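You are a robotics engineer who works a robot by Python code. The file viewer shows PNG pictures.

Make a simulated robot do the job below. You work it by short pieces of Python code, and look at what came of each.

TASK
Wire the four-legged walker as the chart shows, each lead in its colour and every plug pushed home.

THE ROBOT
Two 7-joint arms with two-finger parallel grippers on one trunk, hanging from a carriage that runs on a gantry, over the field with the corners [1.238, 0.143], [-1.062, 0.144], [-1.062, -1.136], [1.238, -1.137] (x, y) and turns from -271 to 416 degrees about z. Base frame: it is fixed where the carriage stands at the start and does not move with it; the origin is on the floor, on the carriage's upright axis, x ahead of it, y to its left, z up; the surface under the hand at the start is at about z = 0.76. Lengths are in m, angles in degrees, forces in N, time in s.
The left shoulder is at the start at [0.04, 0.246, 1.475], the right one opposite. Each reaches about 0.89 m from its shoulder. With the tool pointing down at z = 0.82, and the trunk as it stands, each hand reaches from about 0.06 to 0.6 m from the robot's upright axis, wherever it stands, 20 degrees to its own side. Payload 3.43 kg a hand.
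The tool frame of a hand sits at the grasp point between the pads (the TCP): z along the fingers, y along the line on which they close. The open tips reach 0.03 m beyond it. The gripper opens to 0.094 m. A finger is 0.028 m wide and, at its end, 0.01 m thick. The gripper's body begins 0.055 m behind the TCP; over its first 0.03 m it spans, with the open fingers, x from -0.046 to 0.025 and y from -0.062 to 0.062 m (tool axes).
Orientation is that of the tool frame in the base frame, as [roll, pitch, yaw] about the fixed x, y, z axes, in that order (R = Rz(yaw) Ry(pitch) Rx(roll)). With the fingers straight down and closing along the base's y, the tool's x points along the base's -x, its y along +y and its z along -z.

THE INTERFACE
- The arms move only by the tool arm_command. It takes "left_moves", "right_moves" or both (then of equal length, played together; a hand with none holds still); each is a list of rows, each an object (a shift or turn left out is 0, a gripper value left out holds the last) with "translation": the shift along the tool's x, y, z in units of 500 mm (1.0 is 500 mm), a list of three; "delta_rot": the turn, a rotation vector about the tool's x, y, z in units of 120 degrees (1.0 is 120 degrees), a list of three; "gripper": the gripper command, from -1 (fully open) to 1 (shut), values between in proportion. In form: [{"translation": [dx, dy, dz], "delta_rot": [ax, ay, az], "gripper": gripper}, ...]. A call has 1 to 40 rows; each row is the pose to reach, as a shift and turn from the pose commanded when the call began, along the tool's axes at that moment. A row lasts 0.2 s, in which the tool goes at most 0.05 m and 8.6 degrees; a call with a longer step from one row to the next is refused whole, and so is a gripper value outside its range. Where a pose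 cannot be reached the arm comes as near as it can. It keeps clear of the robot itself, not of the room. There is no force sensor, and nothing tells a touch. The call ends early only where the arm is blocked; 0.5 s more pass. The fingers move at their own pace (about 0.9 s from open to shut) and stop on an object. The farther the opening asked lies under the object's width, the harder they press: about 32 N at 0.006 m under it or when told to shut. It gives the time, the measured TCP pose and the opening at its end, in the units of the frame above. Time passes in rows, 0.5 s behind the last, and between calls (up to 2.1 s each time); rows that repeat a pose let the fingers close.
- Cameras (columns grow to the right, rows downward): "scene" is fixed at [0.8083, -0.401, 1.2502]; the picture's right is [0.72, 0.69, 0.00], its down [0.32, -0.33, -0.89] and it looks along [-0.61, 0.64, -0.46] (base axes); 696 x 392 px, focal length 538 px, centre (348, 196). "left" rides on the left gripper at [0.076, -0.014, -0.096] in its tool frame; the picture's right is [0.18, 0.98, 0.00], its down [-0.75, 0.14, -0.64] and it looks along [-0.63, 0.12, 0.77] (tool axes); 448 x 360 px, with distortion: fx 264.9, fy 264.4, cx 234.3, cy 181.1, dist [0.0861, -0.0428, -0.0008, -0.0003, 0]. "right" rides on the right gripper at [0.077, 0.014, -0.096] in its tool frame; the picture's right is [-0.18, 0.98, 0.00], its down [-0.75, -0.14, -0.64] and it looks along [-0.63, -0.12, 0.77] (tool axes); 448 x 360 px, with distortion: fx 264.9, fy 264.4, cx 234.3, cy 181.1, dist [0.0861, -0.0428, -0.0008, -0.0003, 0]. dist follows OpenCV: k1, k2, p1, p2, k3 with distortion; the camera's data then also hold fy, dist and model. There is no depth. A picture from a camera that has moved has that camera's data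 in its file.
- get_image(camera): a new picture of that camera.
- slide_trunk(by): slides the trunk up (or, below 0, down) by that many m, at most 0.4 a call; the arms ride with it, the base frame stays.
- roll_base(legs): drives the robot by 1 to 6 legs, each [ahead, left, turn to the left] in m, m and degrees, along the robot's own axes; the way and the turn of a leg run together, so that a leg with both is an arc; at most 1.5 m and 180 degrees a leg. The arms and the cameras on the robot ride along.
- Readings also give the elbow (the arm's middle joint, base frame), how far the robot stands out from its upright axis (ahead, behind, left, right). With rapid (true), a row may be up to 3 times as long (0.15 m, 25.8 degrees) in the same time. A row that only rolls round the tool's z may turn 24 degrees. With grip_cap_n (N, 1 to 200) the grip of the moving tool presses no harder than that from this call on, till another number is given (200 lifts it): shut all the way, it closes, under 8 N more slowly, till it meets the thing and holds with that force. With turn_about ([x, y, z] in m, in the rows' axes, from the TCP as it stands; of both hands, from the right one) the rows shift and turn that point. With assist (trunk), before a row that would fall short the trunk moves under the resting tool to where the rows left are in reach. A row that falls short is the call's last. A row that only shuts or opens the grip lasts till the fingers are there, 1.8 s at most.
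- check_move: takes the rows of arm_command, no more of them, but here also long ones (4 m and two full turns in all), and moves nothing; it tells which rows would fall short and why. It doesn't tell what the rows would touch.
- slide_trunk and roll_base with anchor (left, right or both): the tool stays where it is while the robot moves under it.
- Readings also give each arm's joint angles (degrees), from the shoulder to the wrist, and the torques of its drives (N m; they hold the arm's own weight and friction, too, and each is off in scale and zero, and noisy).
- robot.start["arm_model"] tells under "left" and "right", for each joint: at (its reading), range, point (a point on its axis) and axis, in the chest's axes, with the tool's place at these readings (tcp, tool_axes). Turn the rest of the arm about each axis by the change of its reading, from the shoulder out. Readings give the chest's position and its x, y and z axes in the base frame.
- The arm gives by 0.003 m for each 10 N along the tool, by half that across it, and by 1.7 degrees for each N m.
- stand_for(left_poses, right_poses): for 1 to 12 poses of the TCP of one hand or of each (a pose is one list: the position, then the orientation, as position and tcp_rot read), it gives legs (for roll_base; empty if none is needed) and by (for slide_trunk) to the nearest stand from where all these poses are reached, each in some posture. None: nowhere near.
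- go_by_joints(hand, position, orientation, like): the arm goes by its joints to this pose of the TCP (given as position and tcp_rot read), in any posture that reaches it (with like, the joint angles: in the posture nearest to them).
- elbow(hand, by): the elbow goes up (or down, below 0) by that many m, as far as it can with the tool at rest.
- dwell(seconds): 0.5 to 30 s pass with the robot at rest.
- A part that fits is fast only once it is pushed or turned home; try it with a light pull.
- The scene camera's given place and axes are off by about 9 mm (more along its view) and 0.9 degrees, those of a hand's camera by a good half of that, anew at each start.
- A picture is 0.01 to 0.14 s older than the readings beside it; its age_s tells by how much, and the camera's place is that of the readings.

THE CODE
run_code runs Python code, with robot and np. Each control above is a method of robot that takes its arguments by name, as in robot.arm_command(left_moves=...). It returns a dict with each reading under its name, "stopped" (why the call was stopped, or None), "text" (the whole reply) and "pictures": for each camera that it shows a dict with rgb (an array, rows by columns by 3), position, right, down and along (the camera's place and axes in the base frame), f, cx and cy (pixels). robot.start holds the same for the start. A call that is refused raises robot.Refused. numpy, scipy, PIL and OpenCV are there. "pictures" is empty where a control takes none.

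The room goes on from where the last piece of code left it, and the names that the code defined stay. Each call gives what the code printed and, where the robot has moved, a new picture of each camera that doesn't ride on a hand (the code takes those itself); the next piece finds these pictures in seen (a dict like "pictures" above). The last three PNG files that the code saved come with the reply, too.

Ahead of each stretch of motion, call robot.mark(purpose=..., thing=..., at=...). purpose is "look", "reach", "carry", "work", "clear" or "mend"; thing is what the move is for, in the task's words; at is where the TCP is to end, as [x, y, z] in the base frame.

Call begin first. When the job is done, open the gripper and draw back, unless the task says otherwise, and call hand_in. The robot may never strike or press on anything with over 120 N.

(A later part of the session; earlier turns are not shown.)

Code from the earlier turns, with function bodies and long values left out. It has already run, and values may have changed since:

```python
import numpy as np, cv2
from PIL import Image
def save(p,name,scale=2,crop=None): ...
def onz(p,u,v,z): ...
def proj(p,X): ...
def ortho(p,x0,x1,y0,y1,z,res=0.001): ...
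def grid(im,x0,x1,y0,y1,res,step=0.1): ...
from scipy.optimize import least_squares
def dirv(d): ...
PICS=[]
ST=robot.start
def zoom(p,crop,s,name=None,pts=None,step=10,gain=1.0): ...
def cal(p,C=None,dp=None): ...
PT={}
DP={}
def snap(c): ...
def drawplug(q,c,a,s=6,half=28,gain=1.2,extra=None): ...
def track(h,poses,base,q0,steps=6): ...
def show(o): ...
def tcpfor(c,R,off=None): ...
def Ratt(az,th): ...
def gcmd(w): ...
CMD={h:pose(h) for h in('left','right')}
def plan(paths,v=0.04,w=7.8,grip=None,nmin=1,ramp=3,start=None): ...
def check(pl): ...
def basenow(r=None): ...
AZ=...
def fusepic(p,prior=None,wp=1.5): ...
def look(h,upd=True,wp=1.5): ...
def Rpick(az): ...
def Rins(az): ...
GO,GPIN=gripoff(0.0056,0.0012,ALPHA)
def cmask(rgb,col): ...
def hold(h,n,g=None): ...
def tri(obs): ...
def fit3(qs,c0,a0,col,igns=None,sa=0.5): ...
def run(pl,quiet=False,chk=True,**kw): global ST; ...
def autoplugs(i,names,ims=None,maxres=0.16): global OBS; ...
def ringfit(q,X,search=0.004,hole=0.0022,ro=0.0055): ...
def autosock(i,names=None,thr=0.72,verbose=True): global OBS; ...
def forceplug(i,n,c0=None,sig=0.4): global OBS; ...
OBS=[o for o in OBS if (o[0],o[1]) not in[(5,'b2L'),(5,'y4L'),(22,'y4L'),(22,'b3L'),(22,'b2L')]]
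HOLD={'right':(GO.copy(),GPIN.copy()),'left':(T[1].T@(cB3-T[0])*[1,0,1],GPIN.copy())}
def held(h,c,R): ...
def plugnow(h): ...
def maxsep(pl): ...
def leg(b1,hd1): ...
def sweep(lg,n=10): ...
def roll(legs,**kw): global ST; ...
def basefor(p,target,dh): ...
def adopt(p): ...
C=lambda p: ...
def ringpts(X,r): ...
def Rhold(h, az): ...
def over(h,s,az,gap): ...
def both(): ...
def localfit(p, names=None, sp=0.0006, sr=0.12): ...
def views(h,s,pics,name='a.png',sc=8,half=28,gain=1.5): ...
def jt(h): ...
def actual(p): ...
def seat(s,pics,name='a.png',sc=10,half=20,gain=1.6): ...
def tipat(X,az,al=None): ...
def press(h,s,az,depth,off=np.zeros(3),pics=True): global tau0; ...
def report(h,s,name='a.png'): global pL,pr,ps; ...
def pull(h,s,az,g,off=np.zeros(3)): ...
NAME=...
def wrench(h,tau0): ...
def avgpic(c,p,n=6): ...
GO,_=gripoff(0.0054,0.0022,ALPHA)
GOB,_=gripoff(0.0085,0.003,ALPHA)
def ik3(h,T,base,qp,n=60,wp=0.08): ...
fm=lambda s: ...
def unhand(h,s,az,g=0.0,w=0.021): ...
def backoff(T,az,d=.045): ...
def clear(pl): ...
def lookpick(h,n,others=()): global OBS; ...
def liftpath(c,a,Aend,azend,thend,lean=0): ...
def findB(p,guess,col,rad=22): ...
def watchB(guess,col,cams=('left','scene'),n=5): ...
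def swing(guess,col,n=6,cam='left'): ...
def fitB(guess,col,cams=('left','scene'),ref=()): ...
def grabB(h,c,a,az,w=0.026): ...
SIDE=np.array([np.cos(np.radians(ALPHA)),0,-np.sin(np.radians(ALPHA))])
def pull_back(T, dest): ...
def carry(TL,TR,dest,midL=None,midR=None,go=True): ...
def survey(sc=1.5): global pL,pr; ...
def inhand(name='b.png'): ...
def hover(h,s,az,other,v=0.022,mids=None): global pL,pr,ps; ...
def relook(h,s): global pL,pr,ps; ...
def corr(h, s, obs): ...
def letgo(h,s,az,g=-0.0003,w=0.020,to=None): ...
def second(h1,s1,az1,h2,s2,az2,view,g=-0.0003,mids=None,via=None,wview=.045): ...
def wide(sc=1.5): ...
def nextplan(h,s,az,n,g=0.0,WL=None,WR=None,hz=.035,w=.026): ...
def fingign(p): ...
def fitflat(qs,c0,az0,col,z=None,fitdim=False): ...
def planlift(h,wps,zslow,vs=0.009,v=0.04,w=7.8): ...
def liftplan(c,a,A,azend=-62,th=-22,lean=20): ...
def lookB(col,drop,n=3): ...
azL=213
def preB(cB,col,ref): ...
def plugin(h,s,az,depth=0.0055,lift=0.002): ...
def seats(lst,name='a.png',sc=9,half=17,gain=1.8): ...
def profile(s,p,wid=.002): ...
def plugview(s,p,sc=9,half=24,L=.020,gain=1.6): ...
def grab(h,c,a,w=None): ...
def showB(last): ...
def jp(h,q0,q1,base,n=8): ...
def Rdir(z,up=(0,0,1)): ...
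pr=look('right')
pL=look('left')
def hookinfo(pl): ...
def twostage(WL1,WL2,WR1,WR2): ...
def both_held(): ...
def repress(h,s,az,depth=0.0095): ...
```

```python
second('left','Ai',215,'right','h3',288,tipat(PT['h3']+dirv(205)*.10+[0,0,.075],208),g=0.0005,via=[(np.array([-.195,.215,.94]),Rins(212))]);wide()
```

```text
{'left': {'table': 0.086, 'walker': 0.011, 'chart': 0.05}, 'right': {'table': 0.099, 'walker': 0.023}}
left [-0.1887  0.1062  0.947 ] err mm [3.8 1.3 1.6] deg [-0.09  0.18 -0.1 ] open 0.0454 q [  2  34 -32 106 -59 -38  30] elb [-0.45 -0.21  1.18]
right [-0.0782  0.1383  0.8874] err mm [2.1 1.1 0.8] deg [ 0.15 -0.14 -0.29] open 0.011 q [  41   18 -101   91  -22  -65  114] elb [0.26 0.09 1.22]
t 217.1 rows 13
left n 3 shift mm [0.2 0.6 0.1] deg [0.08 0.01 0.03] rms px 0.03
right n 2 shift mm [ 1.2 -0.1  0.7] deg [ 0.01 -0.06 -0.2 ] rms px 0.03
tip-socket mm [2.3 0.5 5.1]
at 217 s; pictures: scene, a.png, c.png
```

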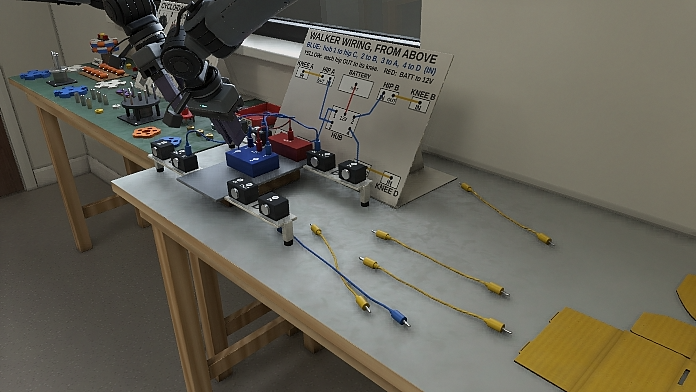

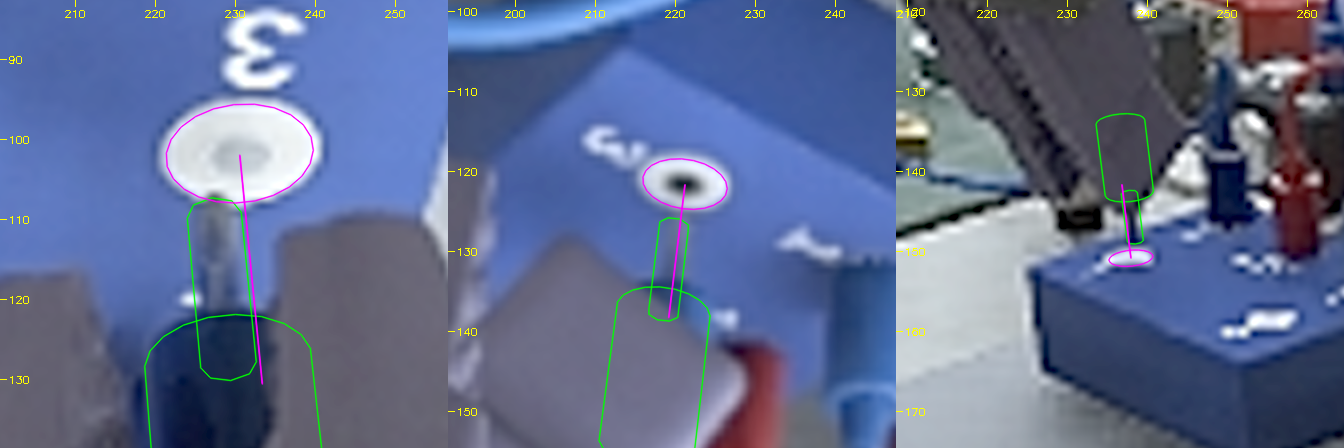

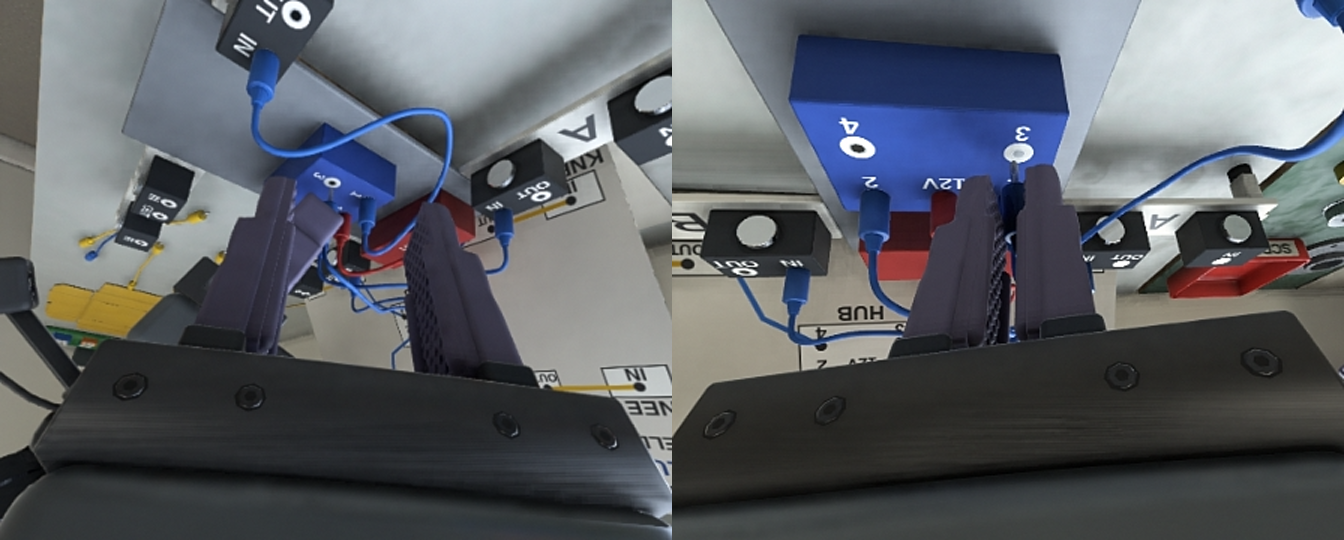

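```python
corr('right','h3',[(pr,-0.1,-0.5),(pL,0.3,None)])
plugin('right','h3',288,0.0068)
```

```text
plug shift mm [-0.   0.3 -0.5]
right [-0.0812  0.1366  0.8699] err mm [-0.9 -0.4  6.6] deg [0.42 0.32 0.09] open 0.011 q [  42   17 -104   87  -17  -62  112] elb [0.26 0.09 1.22]
t 219.0 rows 8
force [ -4.8   3.5 -19.4] dtau [-4.81  0.95 -2.75 -4.11 -0.62  1.16  0.05]
right n 2 shift mm [ 1.3 -0.2  0.3] deg [-0.03 -0.01 -0.16] rms px 0.03
left n 4 shift mm [0.3 0.3 0.3] deg [ 0.07 -0.05 -0.04] rms px 0.06
face above top mm [0.  0.1 0.1]
right [-0.0811  0.137   0.8703] err mm [-0.8  0.  -1.9] deg [-0.3   0.27  0.19] open 0.011 q [  42   17 -104   88  -19  -62  113] elb [0.26 0.09 1.22]
t 219.7 rows 2
force [1.6 0.3 2.3] dtau [ 0.42 -0.52  0.61 -0.14 -0.03 -0.41  0.04]
right n 2 shift mm [ 0.7 -0.2  0.2] deg [ 0.02 -0.04 -0.06] rms px 0.01
left n 5 shift mm [-0.6 -0.   0.4] deg [ 0.02  0.   -0.02] rms px 0.09
face above top mm [-0.1 -0.2  0.4]
at 220 s; pictures: scene, a.png
```

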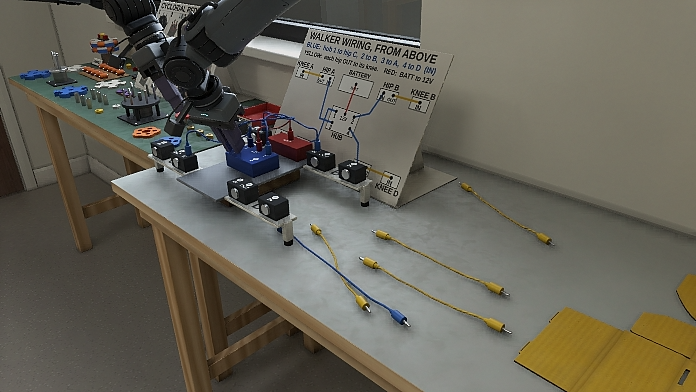

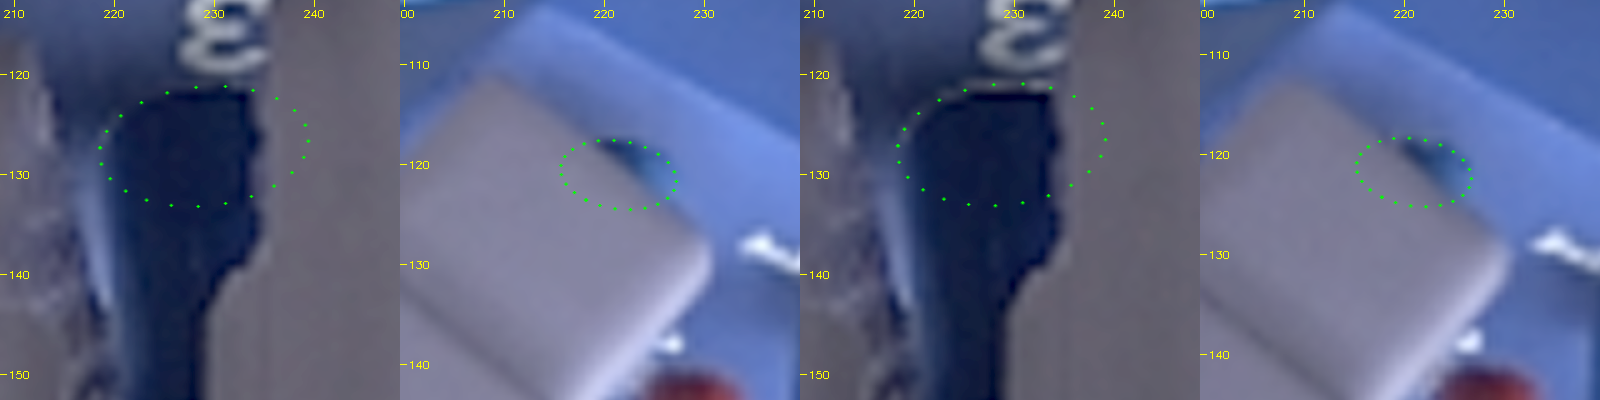

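```python
b=(0.08,0.48,-0.01,0.2);ims=[grid(ortho(C(PICS[i]),*b,0.763,0.0005),*b,0.0005,0.05) for i in(22,130)]
Image.fromarray(np.vstack(ims)).save('a.png')
AZ['b4R']=-10.5
pl=nextplan('right','h3',288,'b4R',g=0.0004,w=.032,WR=[(np.array([.0,.08,.98]),Ratt(-55,-22)),(np.array([.15,.06,.98]),Ratt(-35,-5)),(np.array([.30,.05,.91]),Ratt(-18,35))])
```

```text
20 {'left': {'walker': 0.084}, 'right': {'table': 0.039, 'walker': 0.012}}
every row is in reach
    [  -1   36  -51   72   -8 -101  -17] err 0.000 marg 10 end 13 elb [ 0.39 -0.09  1.18]
at 220 s; pictures: scene, a.png
```

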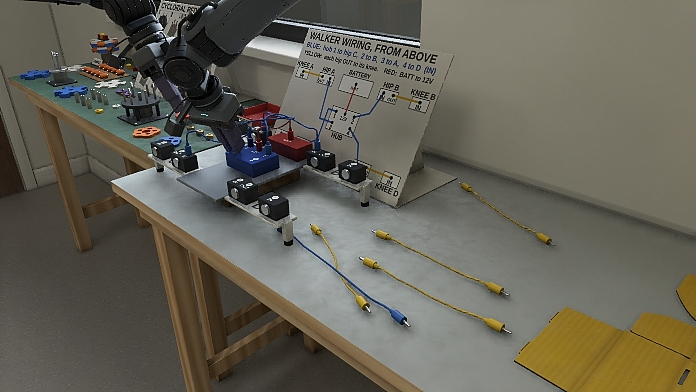

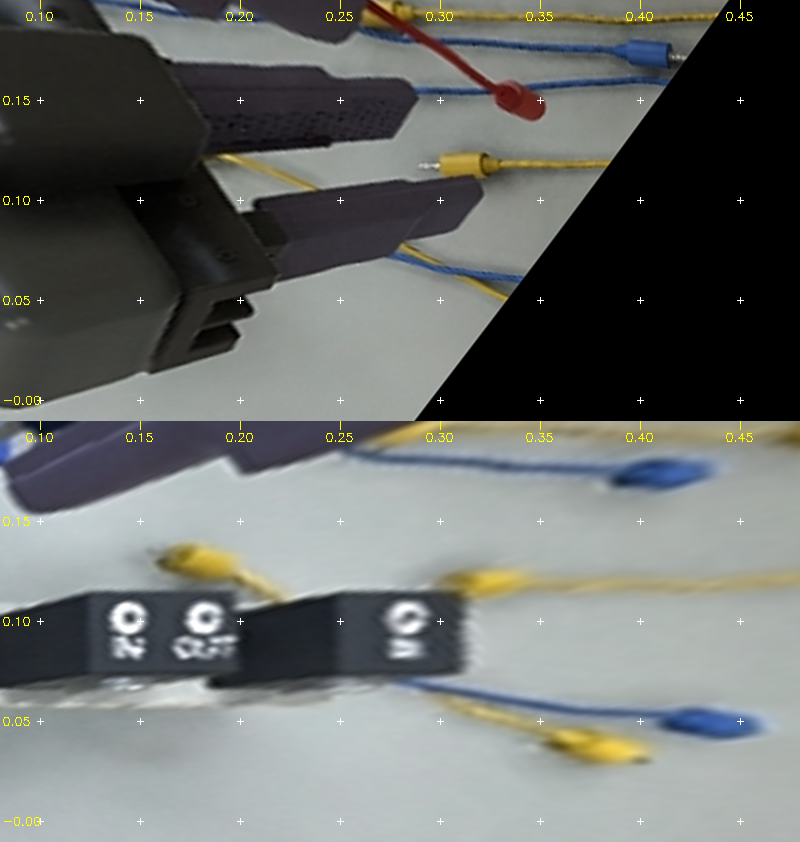

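```python
print('b4L',onz(cal(PICS[10]),336,123,.765),onz(C(PICS[175]),26,58,.765),'foot',onz(cal(PICS[5]),288,244,.759))
letgo('right','h3',288,0.0004,to=pl['right'][3][0])
robot.mark(purpose='reach',thing='blue lead for hub 4 to hip D, first plug',at=tcpfor(PT['b4R'],Rpick(-10),GO)[0].tolist())
run(pl)
def lookpick(h,n,others=()):
    p=look(h,wp=0.7);autoplugs(p['id'],others,None,maxres=.14)
    q=cal(p);c,a,dm=fitflat([q],PT[n],AZ[n],n[0],fitdim=True)
    if np.linalg.norm(c-PT[n])<.006:   # the plug has not moved: use it and its neighbours to fix the hand's pose
        ob=[o for o in OBS if o[0]==p['id']];X=np.array([PT[o[1]] for o in ob]+[PT[n]]);uv=np.array([o[2:4] for o in ob]+[proj(q,c)[0]])
        s=least_squares(lambda d:np.r_[((proj(cal(p,None,d),X)-uv)/0.8).ravel(),d[:3]/.001,d[3:]/np.radians(.15)],np.zeros(6),x_scale=.001,loss='soft_l1');DP[p['id']]=s.x;print('shift',np.round(s.x[:3]*1000,1));adopt(p)
        q=C(p);c,a,dm=fitflat([q],PT[n],AZ[n],n[0],fitdim=True)
    print(n,np.round(c,4),'moved mm',np.round((c-PT[n])*1000,1),'az %.1f'%a,np.round(dm,4))
    Image.fromarray(np.hstack([cv2.resize(p['rgb'],(672,540),interpolation=cv2.INTER_CUBIC),drawplug(q,c,dirv(a),9,30,gain=1.4)])).save('a.png')
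    return p,c,a
p,c,a=lookpick('right','b4R',['y3R','y2R'])
```

```text
b4L [0.14511133 0.08584286 0.765     ] [0.13483321 0.08889689 0.765     ] foot [0.16811957 0.07035105 0.759     ]
left [-0.1884  0.0588  0.9986] err mm [ 1.6 -1.2 -1.4] deg [-0.    0.27  0.09] open 0.0364 q [ -8  39 -28 124 -56 -48  47] elb [-0.46 -0.26  1.2 ]
right [0.3979 0.055  0.821 ] err mm [-0.9  1.2  0.2] deg [-0.27  0.35  0.08] open 0.032 q [  43   16 -136   50  -82  -21   87] elb [0.26 0.08 1.21]
t 225.1 rows 20
y3R 219 res 0.07 [ 1.2 -2.1] 1.2 True
y2R 219 res 0.08 [ 1.2 -2.1] -1.6 True
shift [-1.7  1.1 -0.3]
b4R [0.4303 0.0479 0.7651] moved mm [ 0.9 -0.2 -0.2] az -10.3 [0.0058 0.0188]
at 225 s; pictures: scene, a.png
```

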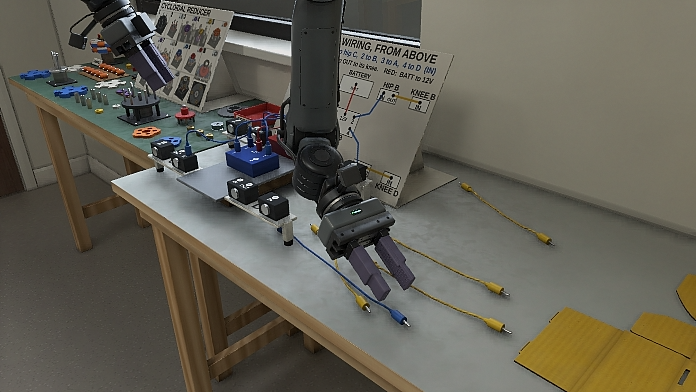

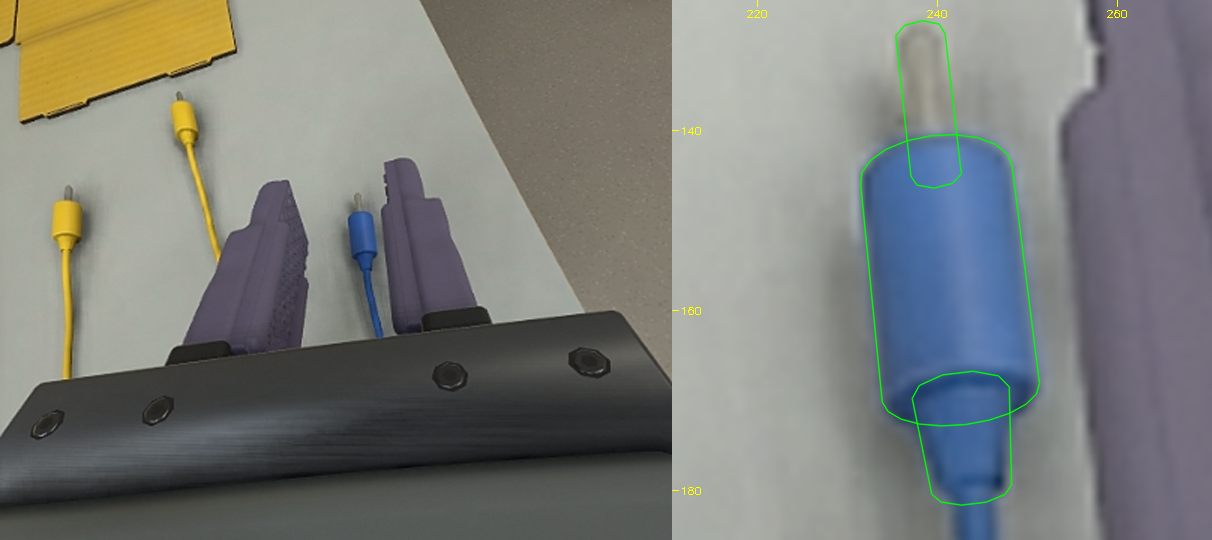

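```python
p=grab('right',c,a)
def liftplan(c,a,A,azend=-62,th=-22,lean=20,dmid=(0,0,0)):
    W=liftpath(c,a,A,azend,th,lean);W=[W[0],(W[1][0]+dmid,W[1][1]),(W[2][0]-[0,0,.06],W[2][1]),W[2]]
    pl=planlift('right',W,W[-1][0][2]-.06);print(len(pl['right']),clear(pl));check(pl);o=track('right',W,basenow(),ST['right_joint angles']);show(o[1:]);return pl
pl=liftplan(c,a,[.41,.235,1.035],dmid=(-.02,.04,-.02))
```

```text
right [0.4064 0.051  0.7868] err mm [ 1.8 -1.6  1. ] deg [ 0.1  -0.22 -0.03] open 0.011 q [  35   11 -134   32  -77  -22   78] elb [0.24 0.04 1.18]
t 227.0 rows 7
24 {'right': {'table': 0.012, 'walker': 0.059}}
every row is in reach
    [ 28  68 -81 104 -42 -58  71] err 0.036 marg 0 end 40 elb [ 0.51 -0.01  1.34]
    [ 19  89 -63 105 -25  -7  79] err 0.000 marg 36 end 39 elb [ 0.55 -0.06  1.45]
    [ 18  97 -57 112 -29  -5  84] err 0.000 marg 31 end 31 elb [ 0.56 -0.07  1.49]
at 227 s; pictures: scene, a.png
```

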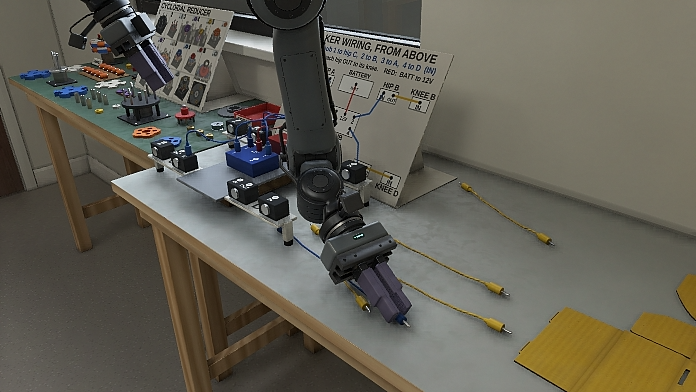

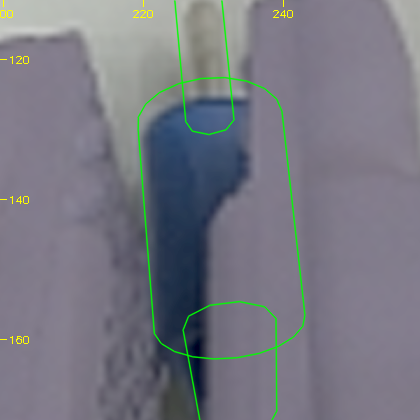

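```python
def relpose(pp,names,ref=None):
    autoplugs(pp['id'],names,maxres=.2);ob=[o for o in OBS if o[0]==pp['id']]
    X=np.array([PT[o[1]] for o in ob]);uv=np.array([o[2:4] for o in ob])
    s=least_squares(lambda d:np.r_[((proj(cal(pp,None,d),X)-uv)/0.4).ravel(),d[:3]/.002,d[3:]/np.radians(.12)],np.zeros(6),x_scale=.001);DP[pp['id']]=s.x;t=pp['poses']['right'][0]+s.x[:3];print('tcp',np.round(t,4),'vs cmd mm',np.round((t-CMD['right'][0])*1000,1));return t
t=relpose(p,['y3R','y2R']);save(p,'a.png',1.5)
```

```text
y3R 220 res 0.07 [0.8 0.5] 1.6 True
tcp [0.4061 0.0521 0.7865] vs cmd mm [ 1.5 -0.5  0.6]
at 227 s; pictures: a.png
```

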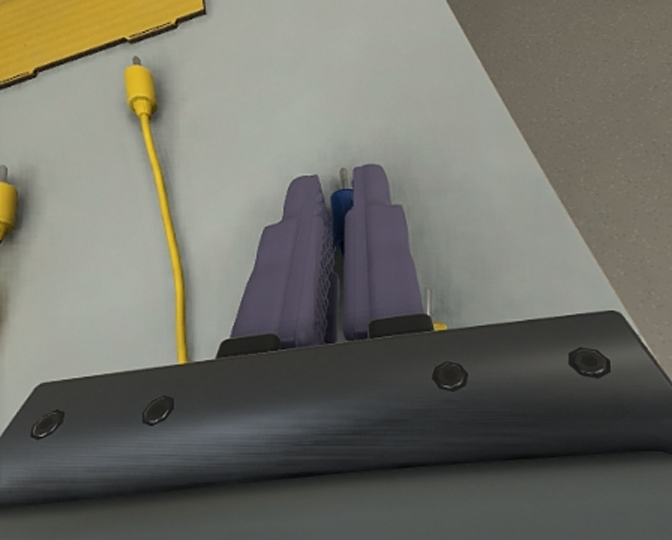

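```python
t,R=CMD['right'];T=(t-dirv(a)*.0019-[0,0,.0004],R)
robot.mark(purpose='mend',thing='grip on the blue plug, 1.5 mm too far forward',at=T[0].tolist())
run({'right':[(t,R,gcmd(.016)),T+(None,),T+(None,),T+(1.0,)]})
p=look('right',upd=False);t,R=p['poses']['right'];Image.fromarray(drawplug(cal(p),t+R@HOLD['right'][0],R@GPIN,7,30,gain=1.6)).save('b.png')
pl=liftplan(c,a,[.41,.235,1.035],dmid=(-.02,.04,-.02))
robot.mark(purpose='carry',thing='blue lead for hub 4 to hip D',at=pl['right'][-1][0].tolist())
run(pl);ps=snap('scene');zoom(ps,(260,60,560,330),3,'a.png',step=20)
```

```text
right [0.4055 0.0524 0.7855] err mm [ 2.7 -0.5  0.1] deg [-0.14 -0.79 -0.1 ] open 0.011 q [  34   11 -130   30  -78  -25   75] elb [0.24 0.04 1.18]
t 229.4 rows 4
24 {'right': {'table': 0.012, 'walker': 0.058}}
every row is in reach
    [ 28  68 -80 104 -42 -59  70] err 0.050 marg 0 end 40 elb [ 0.51 -0.01  1.34]
    [ 19  89 -63 105 -25  -7  79] err 0.000 marg 36 end 39 elb [ 0.55 -0.06  1.45]
    [ 18  97 -57 112 -29  -5  84] err 0.000 marg 31 end 31 elb [ 0.56 -0.07  1.49]
right [0.4212 0.217  1.0644] err mm [ 2.8 -2.2  1.3] deg [-0.18 -0.3  -0.17] open 0.0109 q [  74   96 -107  112  -36   -7   80] elb [ 0.56 -0.09  1.46]
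t 234.5 rows 24
at 235 s; pictures: scene, b.png, a.png
```

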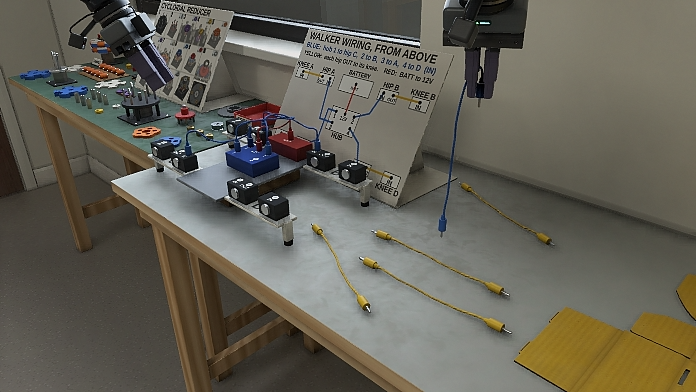

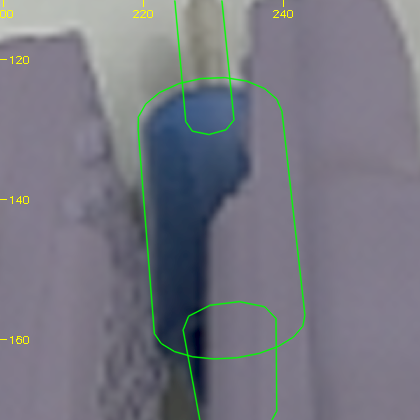

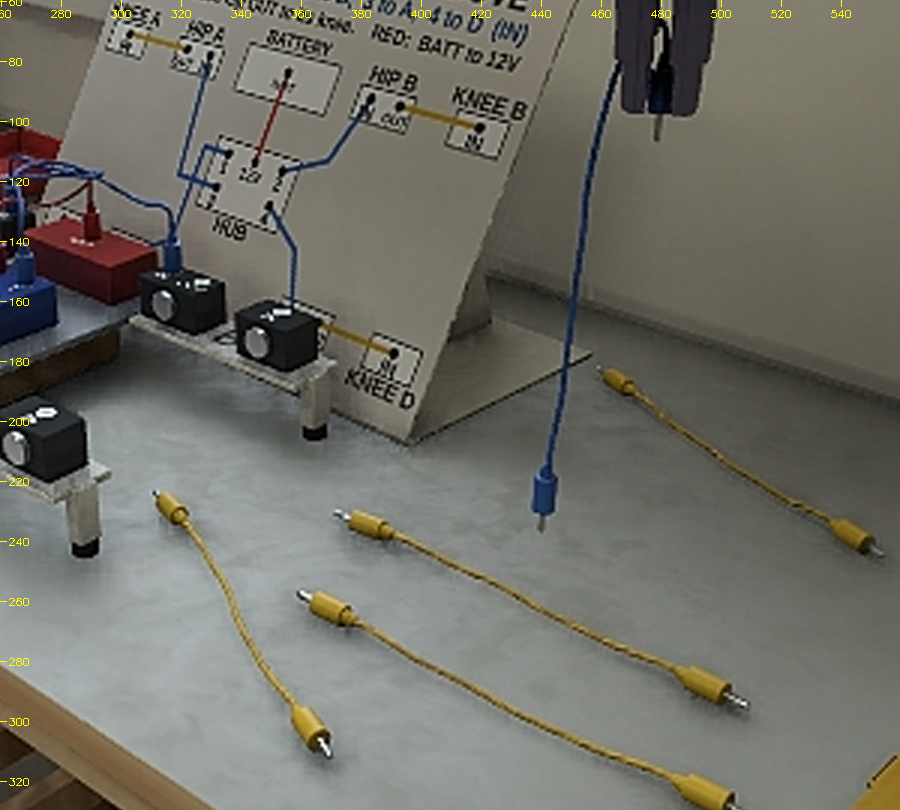

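```python
import inspect
ps=snap('scene');Image.fromarray(cv2.resize(ps['rgb'],None,fx=2,fy=2,interpolation=cv2.INTER_CUBIC)).save('a.png')
print({k:np.round(v,4) for k,v in PT.items()});print(AZ);print(basenow(),CMD)
```

```text
{'Ai': array([-0.1441,  0.2672,  0.8339]), 'Ao': array([-0.1721,  0.2671,  0.8339]), 'Bi': array([0.0315, 0.2674, 0.8339]), 'Bo': array([0.0594, 0.2672, 0.8339]), 'Ci': array([-0.1443,  0.0775,  0.8338]), 'Co': array([-0.1722,  0.0775,  0.8339]), 'Di': array([0.0315, 0.0777, 0.8338]), 'Do': array([0.0594, 0.0777, 0.8338]), 'b1L': array([0.2401, 0.2478, 0.7649]), 'b1R': array([0.5403, 0.2546, 0.765 ]), 'b2L': array([0.1151, 0.2018, 0.7645]), 'b2R': array([0.4047, 0.1725, 0.7651]), 'b3L': array([0.254 , 0.1527, 0.7652]), 'b3R': array([0.5534, 0.1685, 0.7651]), 'b4R': array([0.4294, 0.0482, 0.7652]), 'bat': array([-0.0565,  0.2701,  0.8342]), 'chkD': array([0.1883, 0.313 , 0.8059]), 'h1': array([-0.0863,  0.1873,  0.834 ]), 'h2': array([-0.0264,  0.1873,  0.834 ]), 'h3': array([-0.0863,  0.1554,  0.834 ]), 'h4': array([-0.0265,  0.1554,  0.834 ]), 'kA': array([-0.2457,  0.2671,  0.8338]), 'kB': array([0.1333, 0.2674, 0.8338]), 'kC': array([-0.2461,  0.0775,  0.8338]), 'kD': array([0.1333, 0.0777, 0.8338]), 'r1': array([0.4613, 0.2762, 0.7655]), 'r2': array([0.5441, 0.0734, 0.7651]), 'v12': array([-0.0564,  0.187 ,  0.834 ]), 'y1L': array([0.2727, 0.446 , 0.7652]), 'y1R': array([0.4775, 0.3693, 0.765 ]), 'y2R': array([0.4918, 0.1928, 0.7651]), 'y3L': array([0.3141, 0.1168, 0.7649]), 'y3R': array([0.5342, 0.1237, 0.7647]), 'y4L': array([0.1963, 0.1201, 0.7647]), 'y4R': array([0.3733, 0.0367, 0.7651]), 'y2L': array([0.2719, 0.1922, 0.7652]), 'rB': array([0.3665, 0.1337, 0.8177])}
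{'y1L': 160, 'y1R': -20, 'r1': 93, 'r2': -45, 'b1L': 180, 'b1R': 3, 'y2L': 180, 'y2R': 0, 'b2L': 172, 'b2R': -6, 'b3L': 182, 'b3R': 3, 'y3L': 182, 'y3R': 2, 'y4L': 160, 'y4R': -20, 'b4R': -10.5, 'b4L': 170}
(-0.0155, -0.2159, 1.4712, np.float64(99.18351282958088)) {'left': (array([-0.19,  0.06,  1.  ]), array([[-6.56157935e-01, -6.69130606e-01,  3.48885363e-01],
       [-5.90807258e-01,  7.43144825e-01,  3.14137791e-01],
       [-4.69471563e-01,  5.55111512e-17, -8.82947593e-01]])), 'right': (array([0.41841446, 0.21917471, 1.0631404 ]), array([[ 4.35286453e-01, -8.82947593e-01, -1.75867143e-01],
       [-8.18654753e-01, -4.69471563e-01,  3.30757990e-01],
       [-3.74606593e-01,  2.77555756e-17, -9.27183855e-01]]))}
at 236 s; pictures: a.png
```

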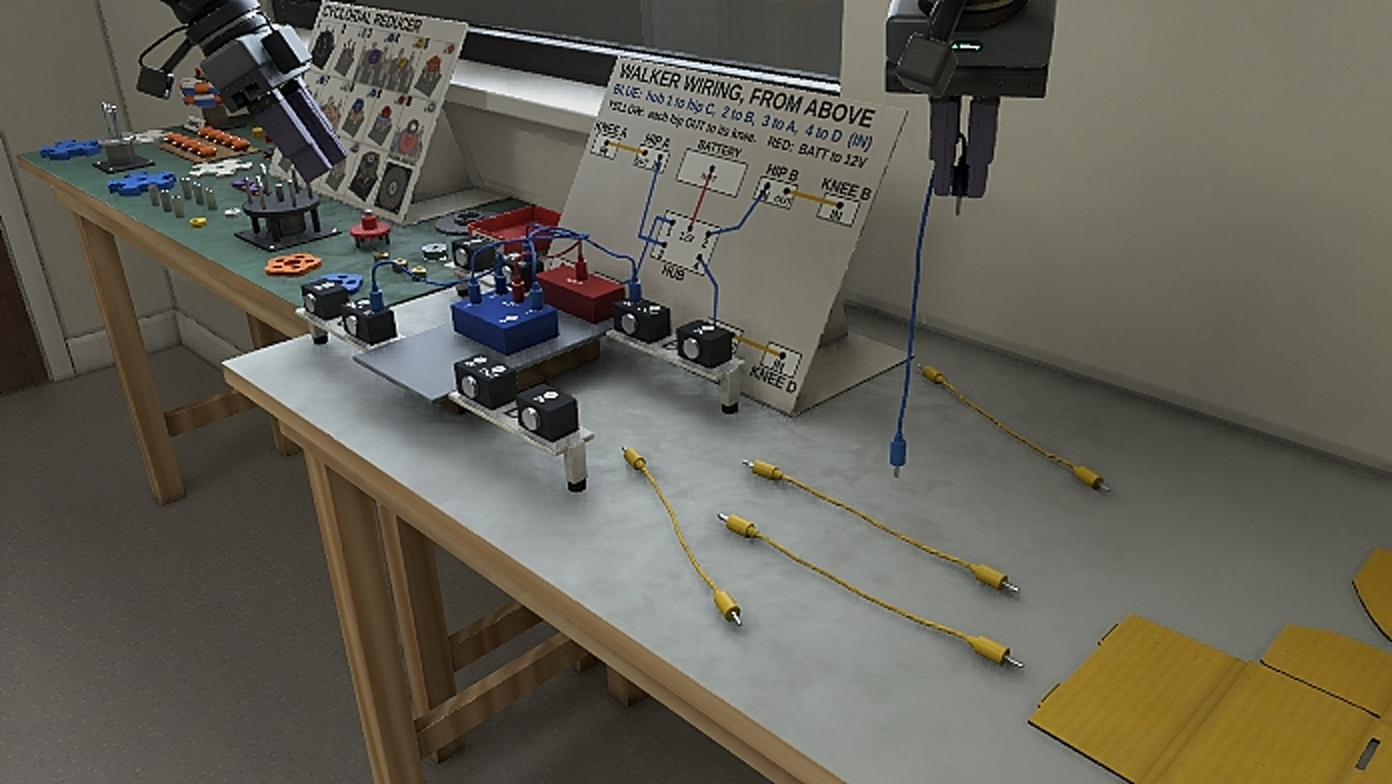

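```python
HOLD['right']=(GO.copy(),GPIN.copy())
REST=['y1L','y1R','y2L','y2R','y3R','y3L','y4R']
A=plugnow('right');print(A)
lg=leg((.33,-.185),90);print(lg,sweep(lg))
robot.mark(purpose='reach',thing='hanging plug of the last blue lead',at=tcpfor(A+[-.025,.013,-.232],Rins(azL),GOB)[0].tolist())
roll([lg],anchor='right')
print(np.round(ST['right_joint angles']),CMD)
cB,last=lookB('b',.232);showB(last)
```

```text
[0.41  0.235 1.035]
[0.003145010587385544, -0.34723637621362274, -9.183512829580877] {'table': 0.212, 'walker': 0.137, 'chart': 0.232, 'wall': 0.281, 'cam': 0.181}
base [ 0.3326 -0.1816  1.471  90.8022] None t 243.7
[  75.   36. -104.  118.  -59.  -38.  136.] {'left': (array([0.1997, 0.1133, 1.0004]), array([[-0.73763953, -0.55329118,  0.38698422],
       [-0.48823296,  0.83298219,  0.26032527],
       [-0.46638664,  0.00308776, -0.88457559]])), 'right': (array([0.4177, 0.2211, 1.064 ]), array([[ 0.44730146, -0.87723142, -0.17431706],
       [-0.81363833, -0.48004312,  0.3279501 ],
       [-0.37136784, -0.00486152, -0.9284731 ]]))}
left [225.1 117.3] sd [0.  0.1] 3
scene [452.4 226.4] sd [0. 0.] 3
B [0.3807 0.2407 0.805 ]
at 244 s; pictures: scene, a.png
```

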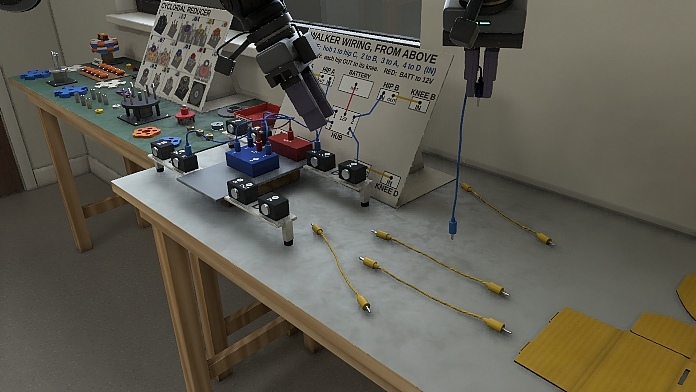

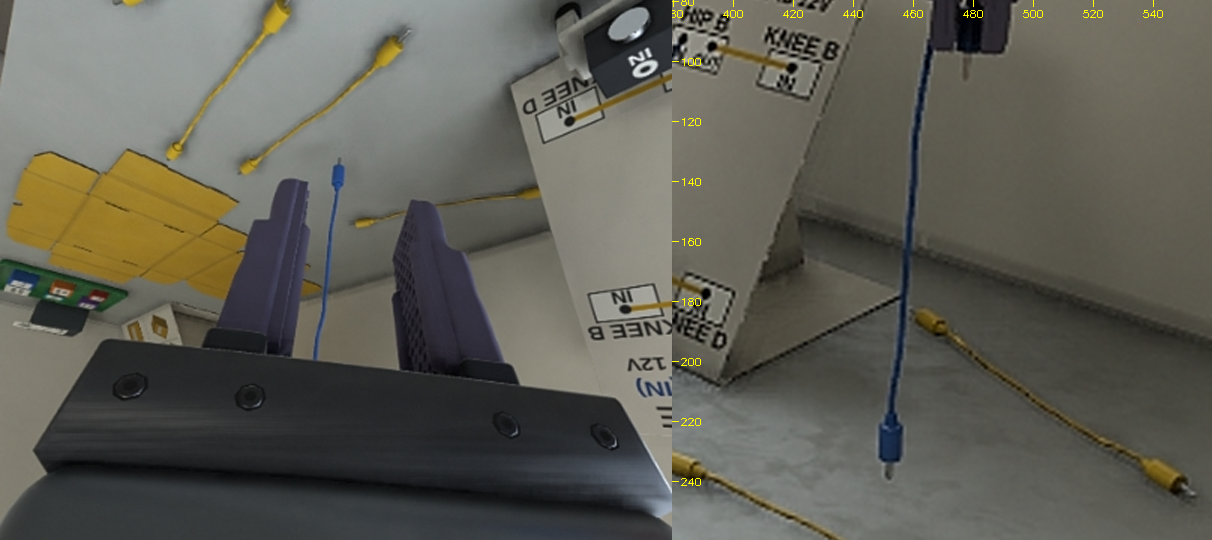

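```python
cB,aB=preB(cB,'b',REST)
```

```text
{'left': {'table': 0.044, 'walker': 0.082}}
left [0.3319 0.2097 0.8306] err mm [-0.5  0.4 -1.3] deg [-0.16  0.25 -0.1 ] open 0.0364 q [  9  13 -47  75 -26 -40  14] elb [ 0.03 -0.07  1.14]
t 246.2 rows 10
[[224.7, 176.4], [224.6, 176.4], [224.6, 176.3]]
y1R 232 res 0.32 [-1.1 -0.4] -20.1 False
y2R 232 res 0.12 [ 0.1 -0.6] -2.1 True
y3R 232 res 0.19 [-0.6 -0.8] 1.3 False
B [0.3818 0.2408 0.8028] [ 0.074  0.034 -0.997]
at 246 s; pictures: scene, a.png
```

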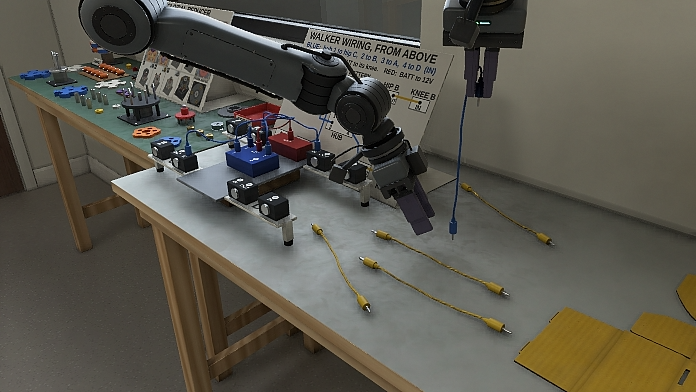

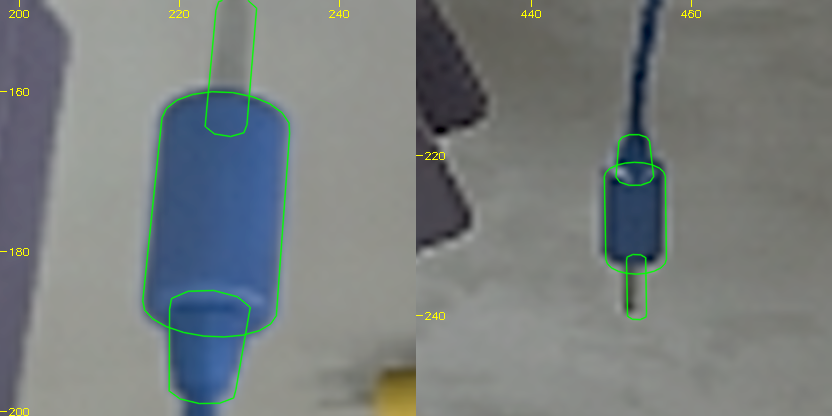

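```python
aB=aB*[.6,.6,1];aB/=np.linalg.norm(aB)
p=grabB('left',cB,aB,azL)
```

```text
left [0.3662 0.2307 0.8285] err mm [ 0.3  0.  -0.3] deg [ 0.09 -0.2   0.04] open 0.0111 q [ 12   8 -48  68 -23 -36  12] elb [ 0.06 -0.05  1.14]
t 248.2 rows 7
at 248 s; pictures: scene, a.png
```

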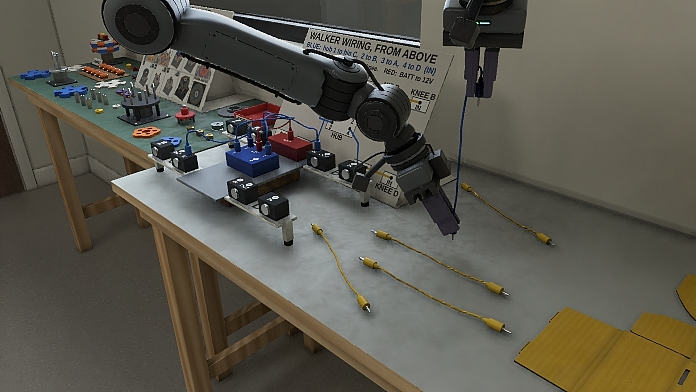

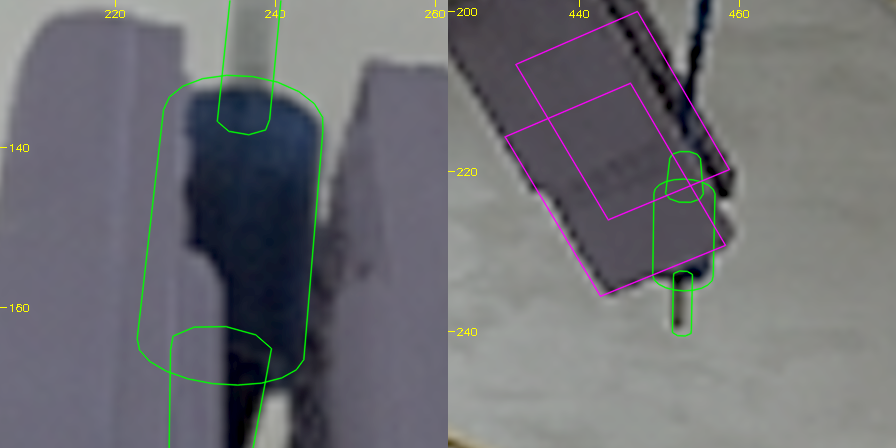

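```python
HOLD['left']=(GOB-GPIN*.0007-SIDE*.0004,GPIN.copy())
HOME=(.078,-.21,109);hb=(HOME[0],HOME[1],1.471,HOME[2])
for az in(240,255,270):
    print('L h4',az,fm(ik3('left',over('left','h4',az,0),hb,ST['left_joint angles'])))
for az in(300,315,330):
    print('R Di',az,fm(ik3('right',over('right','Di',az,0),hb,ST['right_joint angles'])))
TL=held('left',PT['h4']+[-.005,-.012,.11],Rins(255));TR=held('right',[.085,.135,.95],Rins(322))
mL=held('left',[.35,.205,.865],Rins(220));mR=held('right',[.47,.262,.975],Ratt(-58,-26))
pl=plan({'left':[mL,pull_back(TL,HOME)],'right':[mR,pull_back(TR,HOME)]},v=.025,w=6);print(len(pl['left']),maxsep(pl),clear(pl));hookinfo(pl);check(pl)
show(track('left',[mL,pull_back(TL,HOME)],basenow(),ST['left_joint angles']));show(track('right',[mR,pull_back(TR,HOME)],basenow(),ST['right_joint angles']))
```

```text
L h4 240 [  4  17 -49  88 -19 -48  21] m24
L h4 255 [  2  15 -54  89  -1 -52  24] m23
L h4 270 [  4  13 -61  88  17 -56  28] m20
R Di 300 [  47   24 -124  102   -1  -68  112] m23
R Di 315 [  40   32 -117  104   10  -57   80] m30
R Di 330 [  38   37 -111  104    4  -47   66] m36
11 [0.229 0.216 0.197 0.179 0.163 0.146 0.13  0.119 0.116 0.116 0.117] {'left': {'table': 0.043}, 'right': {}}
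low hand, other plug (away, lateral, above, dist): [('l', 36, -20, 225, 229), ('l', 48, -20, 209, 215), ('l', 68, -22, 182, 196), ('l', 92, -26, 151, 179), ('l', 104, -41, 117, 162), ('l', 96, -61, 89, 145), ('l', 79, -79, 66, 130), ('l', 57, -95, 42, 119), ('l', 38, -107, 22, 115), ('l', 26, -112, 10, 116), ('l', 22, -114, 5, 116)]
every row is in reach
    [  9  19 -52  91 -25 -49  29] err 0.000 marg 33 end 42 elb [-0.   -0.08  1.15]
    [  7  23 -55 109 -18 -67  44] err 0.000 marg 34 end 34 elb [-0.03 -0.09  1.15]
    [ 40  49 -74 112 -45 -42  91] err 0.000 marg 24 end 32 elb [0.81 0.03 1.29]
    [ 16  53 -70 124 -18 -54  66] err 0.000 marg 20 end 20 elb [ 0.83 -0.06  1.25]
at 248 s; pictures: scene
```

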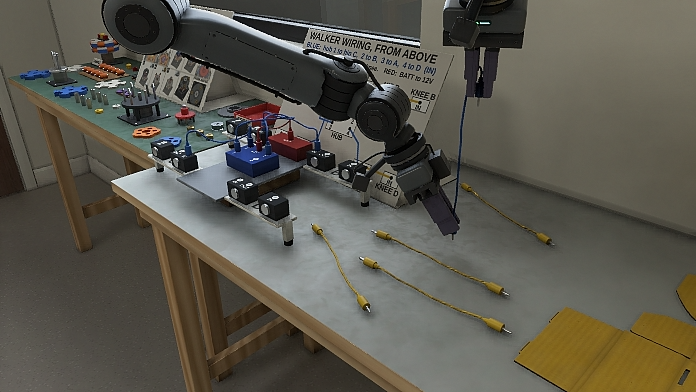

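```python
mL=held('left',[.35,.205,.86],Rins(220));mR=held('right',[.48,.272,.965],Ratt(-58,-26))
pl=plan({'left':[mL,pull_back(TL,HOME)],'right':[mR,pull_back(TR,HOME)]},v=.024,w=6);hookinfo(pl)
robot.mark(purpose='carry',thing='last blue lead to hub 4 and hip D IN',at=over('left','h4',255,0)[0].tolist())
run(pl);print(both_held())
pL=snap('left');pr=snap('right');wide()
```

```text
low hand, other plug (away, lateral, above, dist): [('l', 36, -19, 226, 229), ('l', 47, -19, 211, 217), ('l', 67, -20, 186, 199), ('l', 92, -22, 158, 184), ('l', 112, -31, 127, 172), ('l', 115, -50, 97, 158), ('l', 100, -68, 75, 143), ('l', 80, -84, 55, 129), ('l', 57, -98, 35, 119), ('l', 38, -108, 19, 116), ('l', 26, -113, 9, 116), ('l', 22, -114, 5, 116)]
left [0.3281 0.1727 0.971 ] err mm [-1.  -0.5  0.8] deg [ 0.04 -0.13 -0.15] open 0.0111 q [ -1  19 -48 110  -9 -68  27] elb [-0.   -0.13  1.14]
right [0.4555 0.1256 0.9755] err mm [-3.  -1.1 -0.6] deg [-0.16  0.42  0.23] open 0.0109 q [  59   50 -119  124  -10  -52   89] elb [0.82 0.06 1.33]
t 251.1 rows 12
True
at 251 s; pictures: scene, c.png
```

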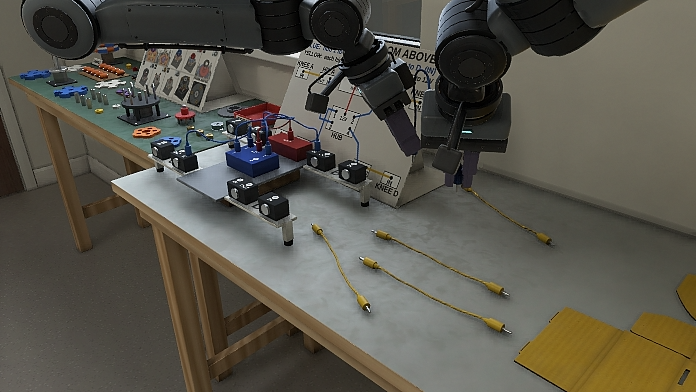

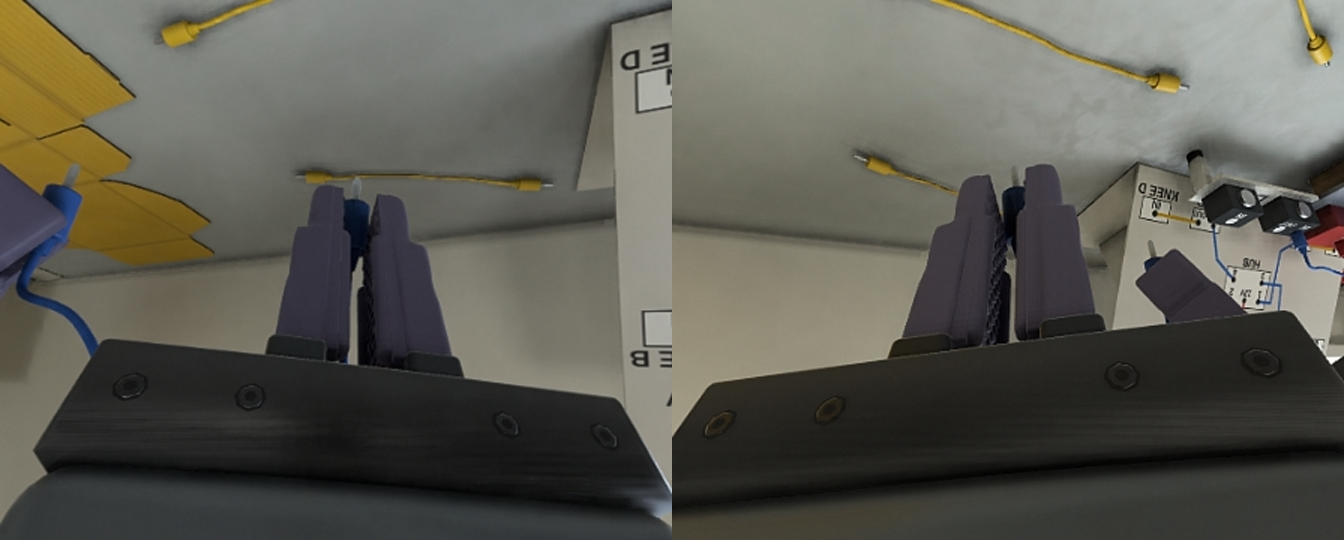

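```python
ps=avgpic('scene') if 'avgpic' in globals() else snap('scene')
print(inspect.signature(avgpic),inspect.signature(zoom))
Image.fromarray(zoom(ps,(360,30,520,200),6,gain=1.8,step=20)).save('a.png')
```

```text
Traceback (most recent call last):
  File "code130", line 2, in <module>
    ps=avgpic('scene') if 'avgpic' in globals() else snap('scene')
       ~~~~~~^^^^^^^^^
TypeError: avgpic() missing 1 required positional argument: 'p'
at 251 s; pictures: none, as the robot has not moved
```

```python
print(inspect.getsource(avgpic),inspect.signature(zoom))
ps=snap('scene')
Image.fromarray(zoom(ps,(360,30,520,200),6,gain=1.8,step=20)).save('a.png')
```

```text
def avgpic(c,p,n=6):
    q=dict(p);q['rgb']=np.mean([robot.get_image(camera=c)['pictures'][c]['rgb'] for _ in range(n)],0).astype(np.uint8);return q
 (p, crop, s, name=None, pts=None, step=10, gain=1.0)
at 251 s; pictures: a.png
```

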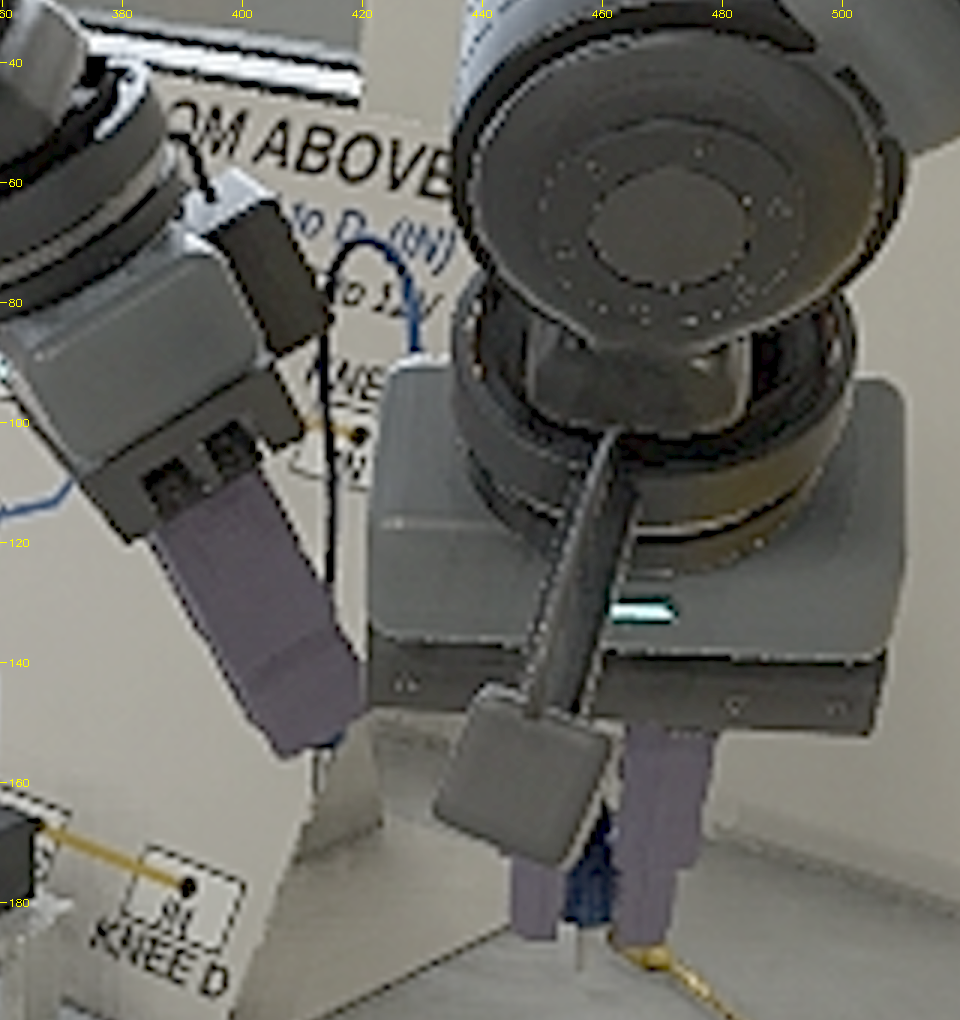

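```python
lg=leg(HOME[:2],HOME[2]);sw=sweep(lg);print(sw);assert min(sw.values())>.02
roll([lg]);survey();inhand();print(plugnow('left'),plugnow('right'))
```

```text
{'table': 0.182, 'walker': 0.106, 'chart': 0.175, 'wall': 0.326, 'cam': 0.31}
base [ 8.200000e-02 -2.101000e-01  1.470800e+00  1.088028e+02] None t 253.2
239 {'Ao': ([-0.6, 2.3], 0.84), 'Bo': ([0.6, 2.3], 0.88), 'kB': ([0.9, 2.2], 0.83), 'h4': ([0.1, 1.6], 0.89)}
left n 4 shift mm [-0.  -0.8 -0.9] deg [-0.04 -0.    0.  ] rms px 0.01
240 {'Bo': ([-0.8, -1.2], 0.91), 'kB': ([-1.2, -0.8], 0.92), 'kC': ([1.4, -1.6], 0.85), 'h4': ([-0.0, -1.3], 0.92)}
right n 4 shift mm [1.  0.4 0.6] deg [-0.02  0.05 -0.17] rms px 0.05
[-0.02683671  0.14352845  0.94507722] [0.09071851 0.13431525 0.94832981]
at 253 s; pictures: scene, c.png, b.png
```

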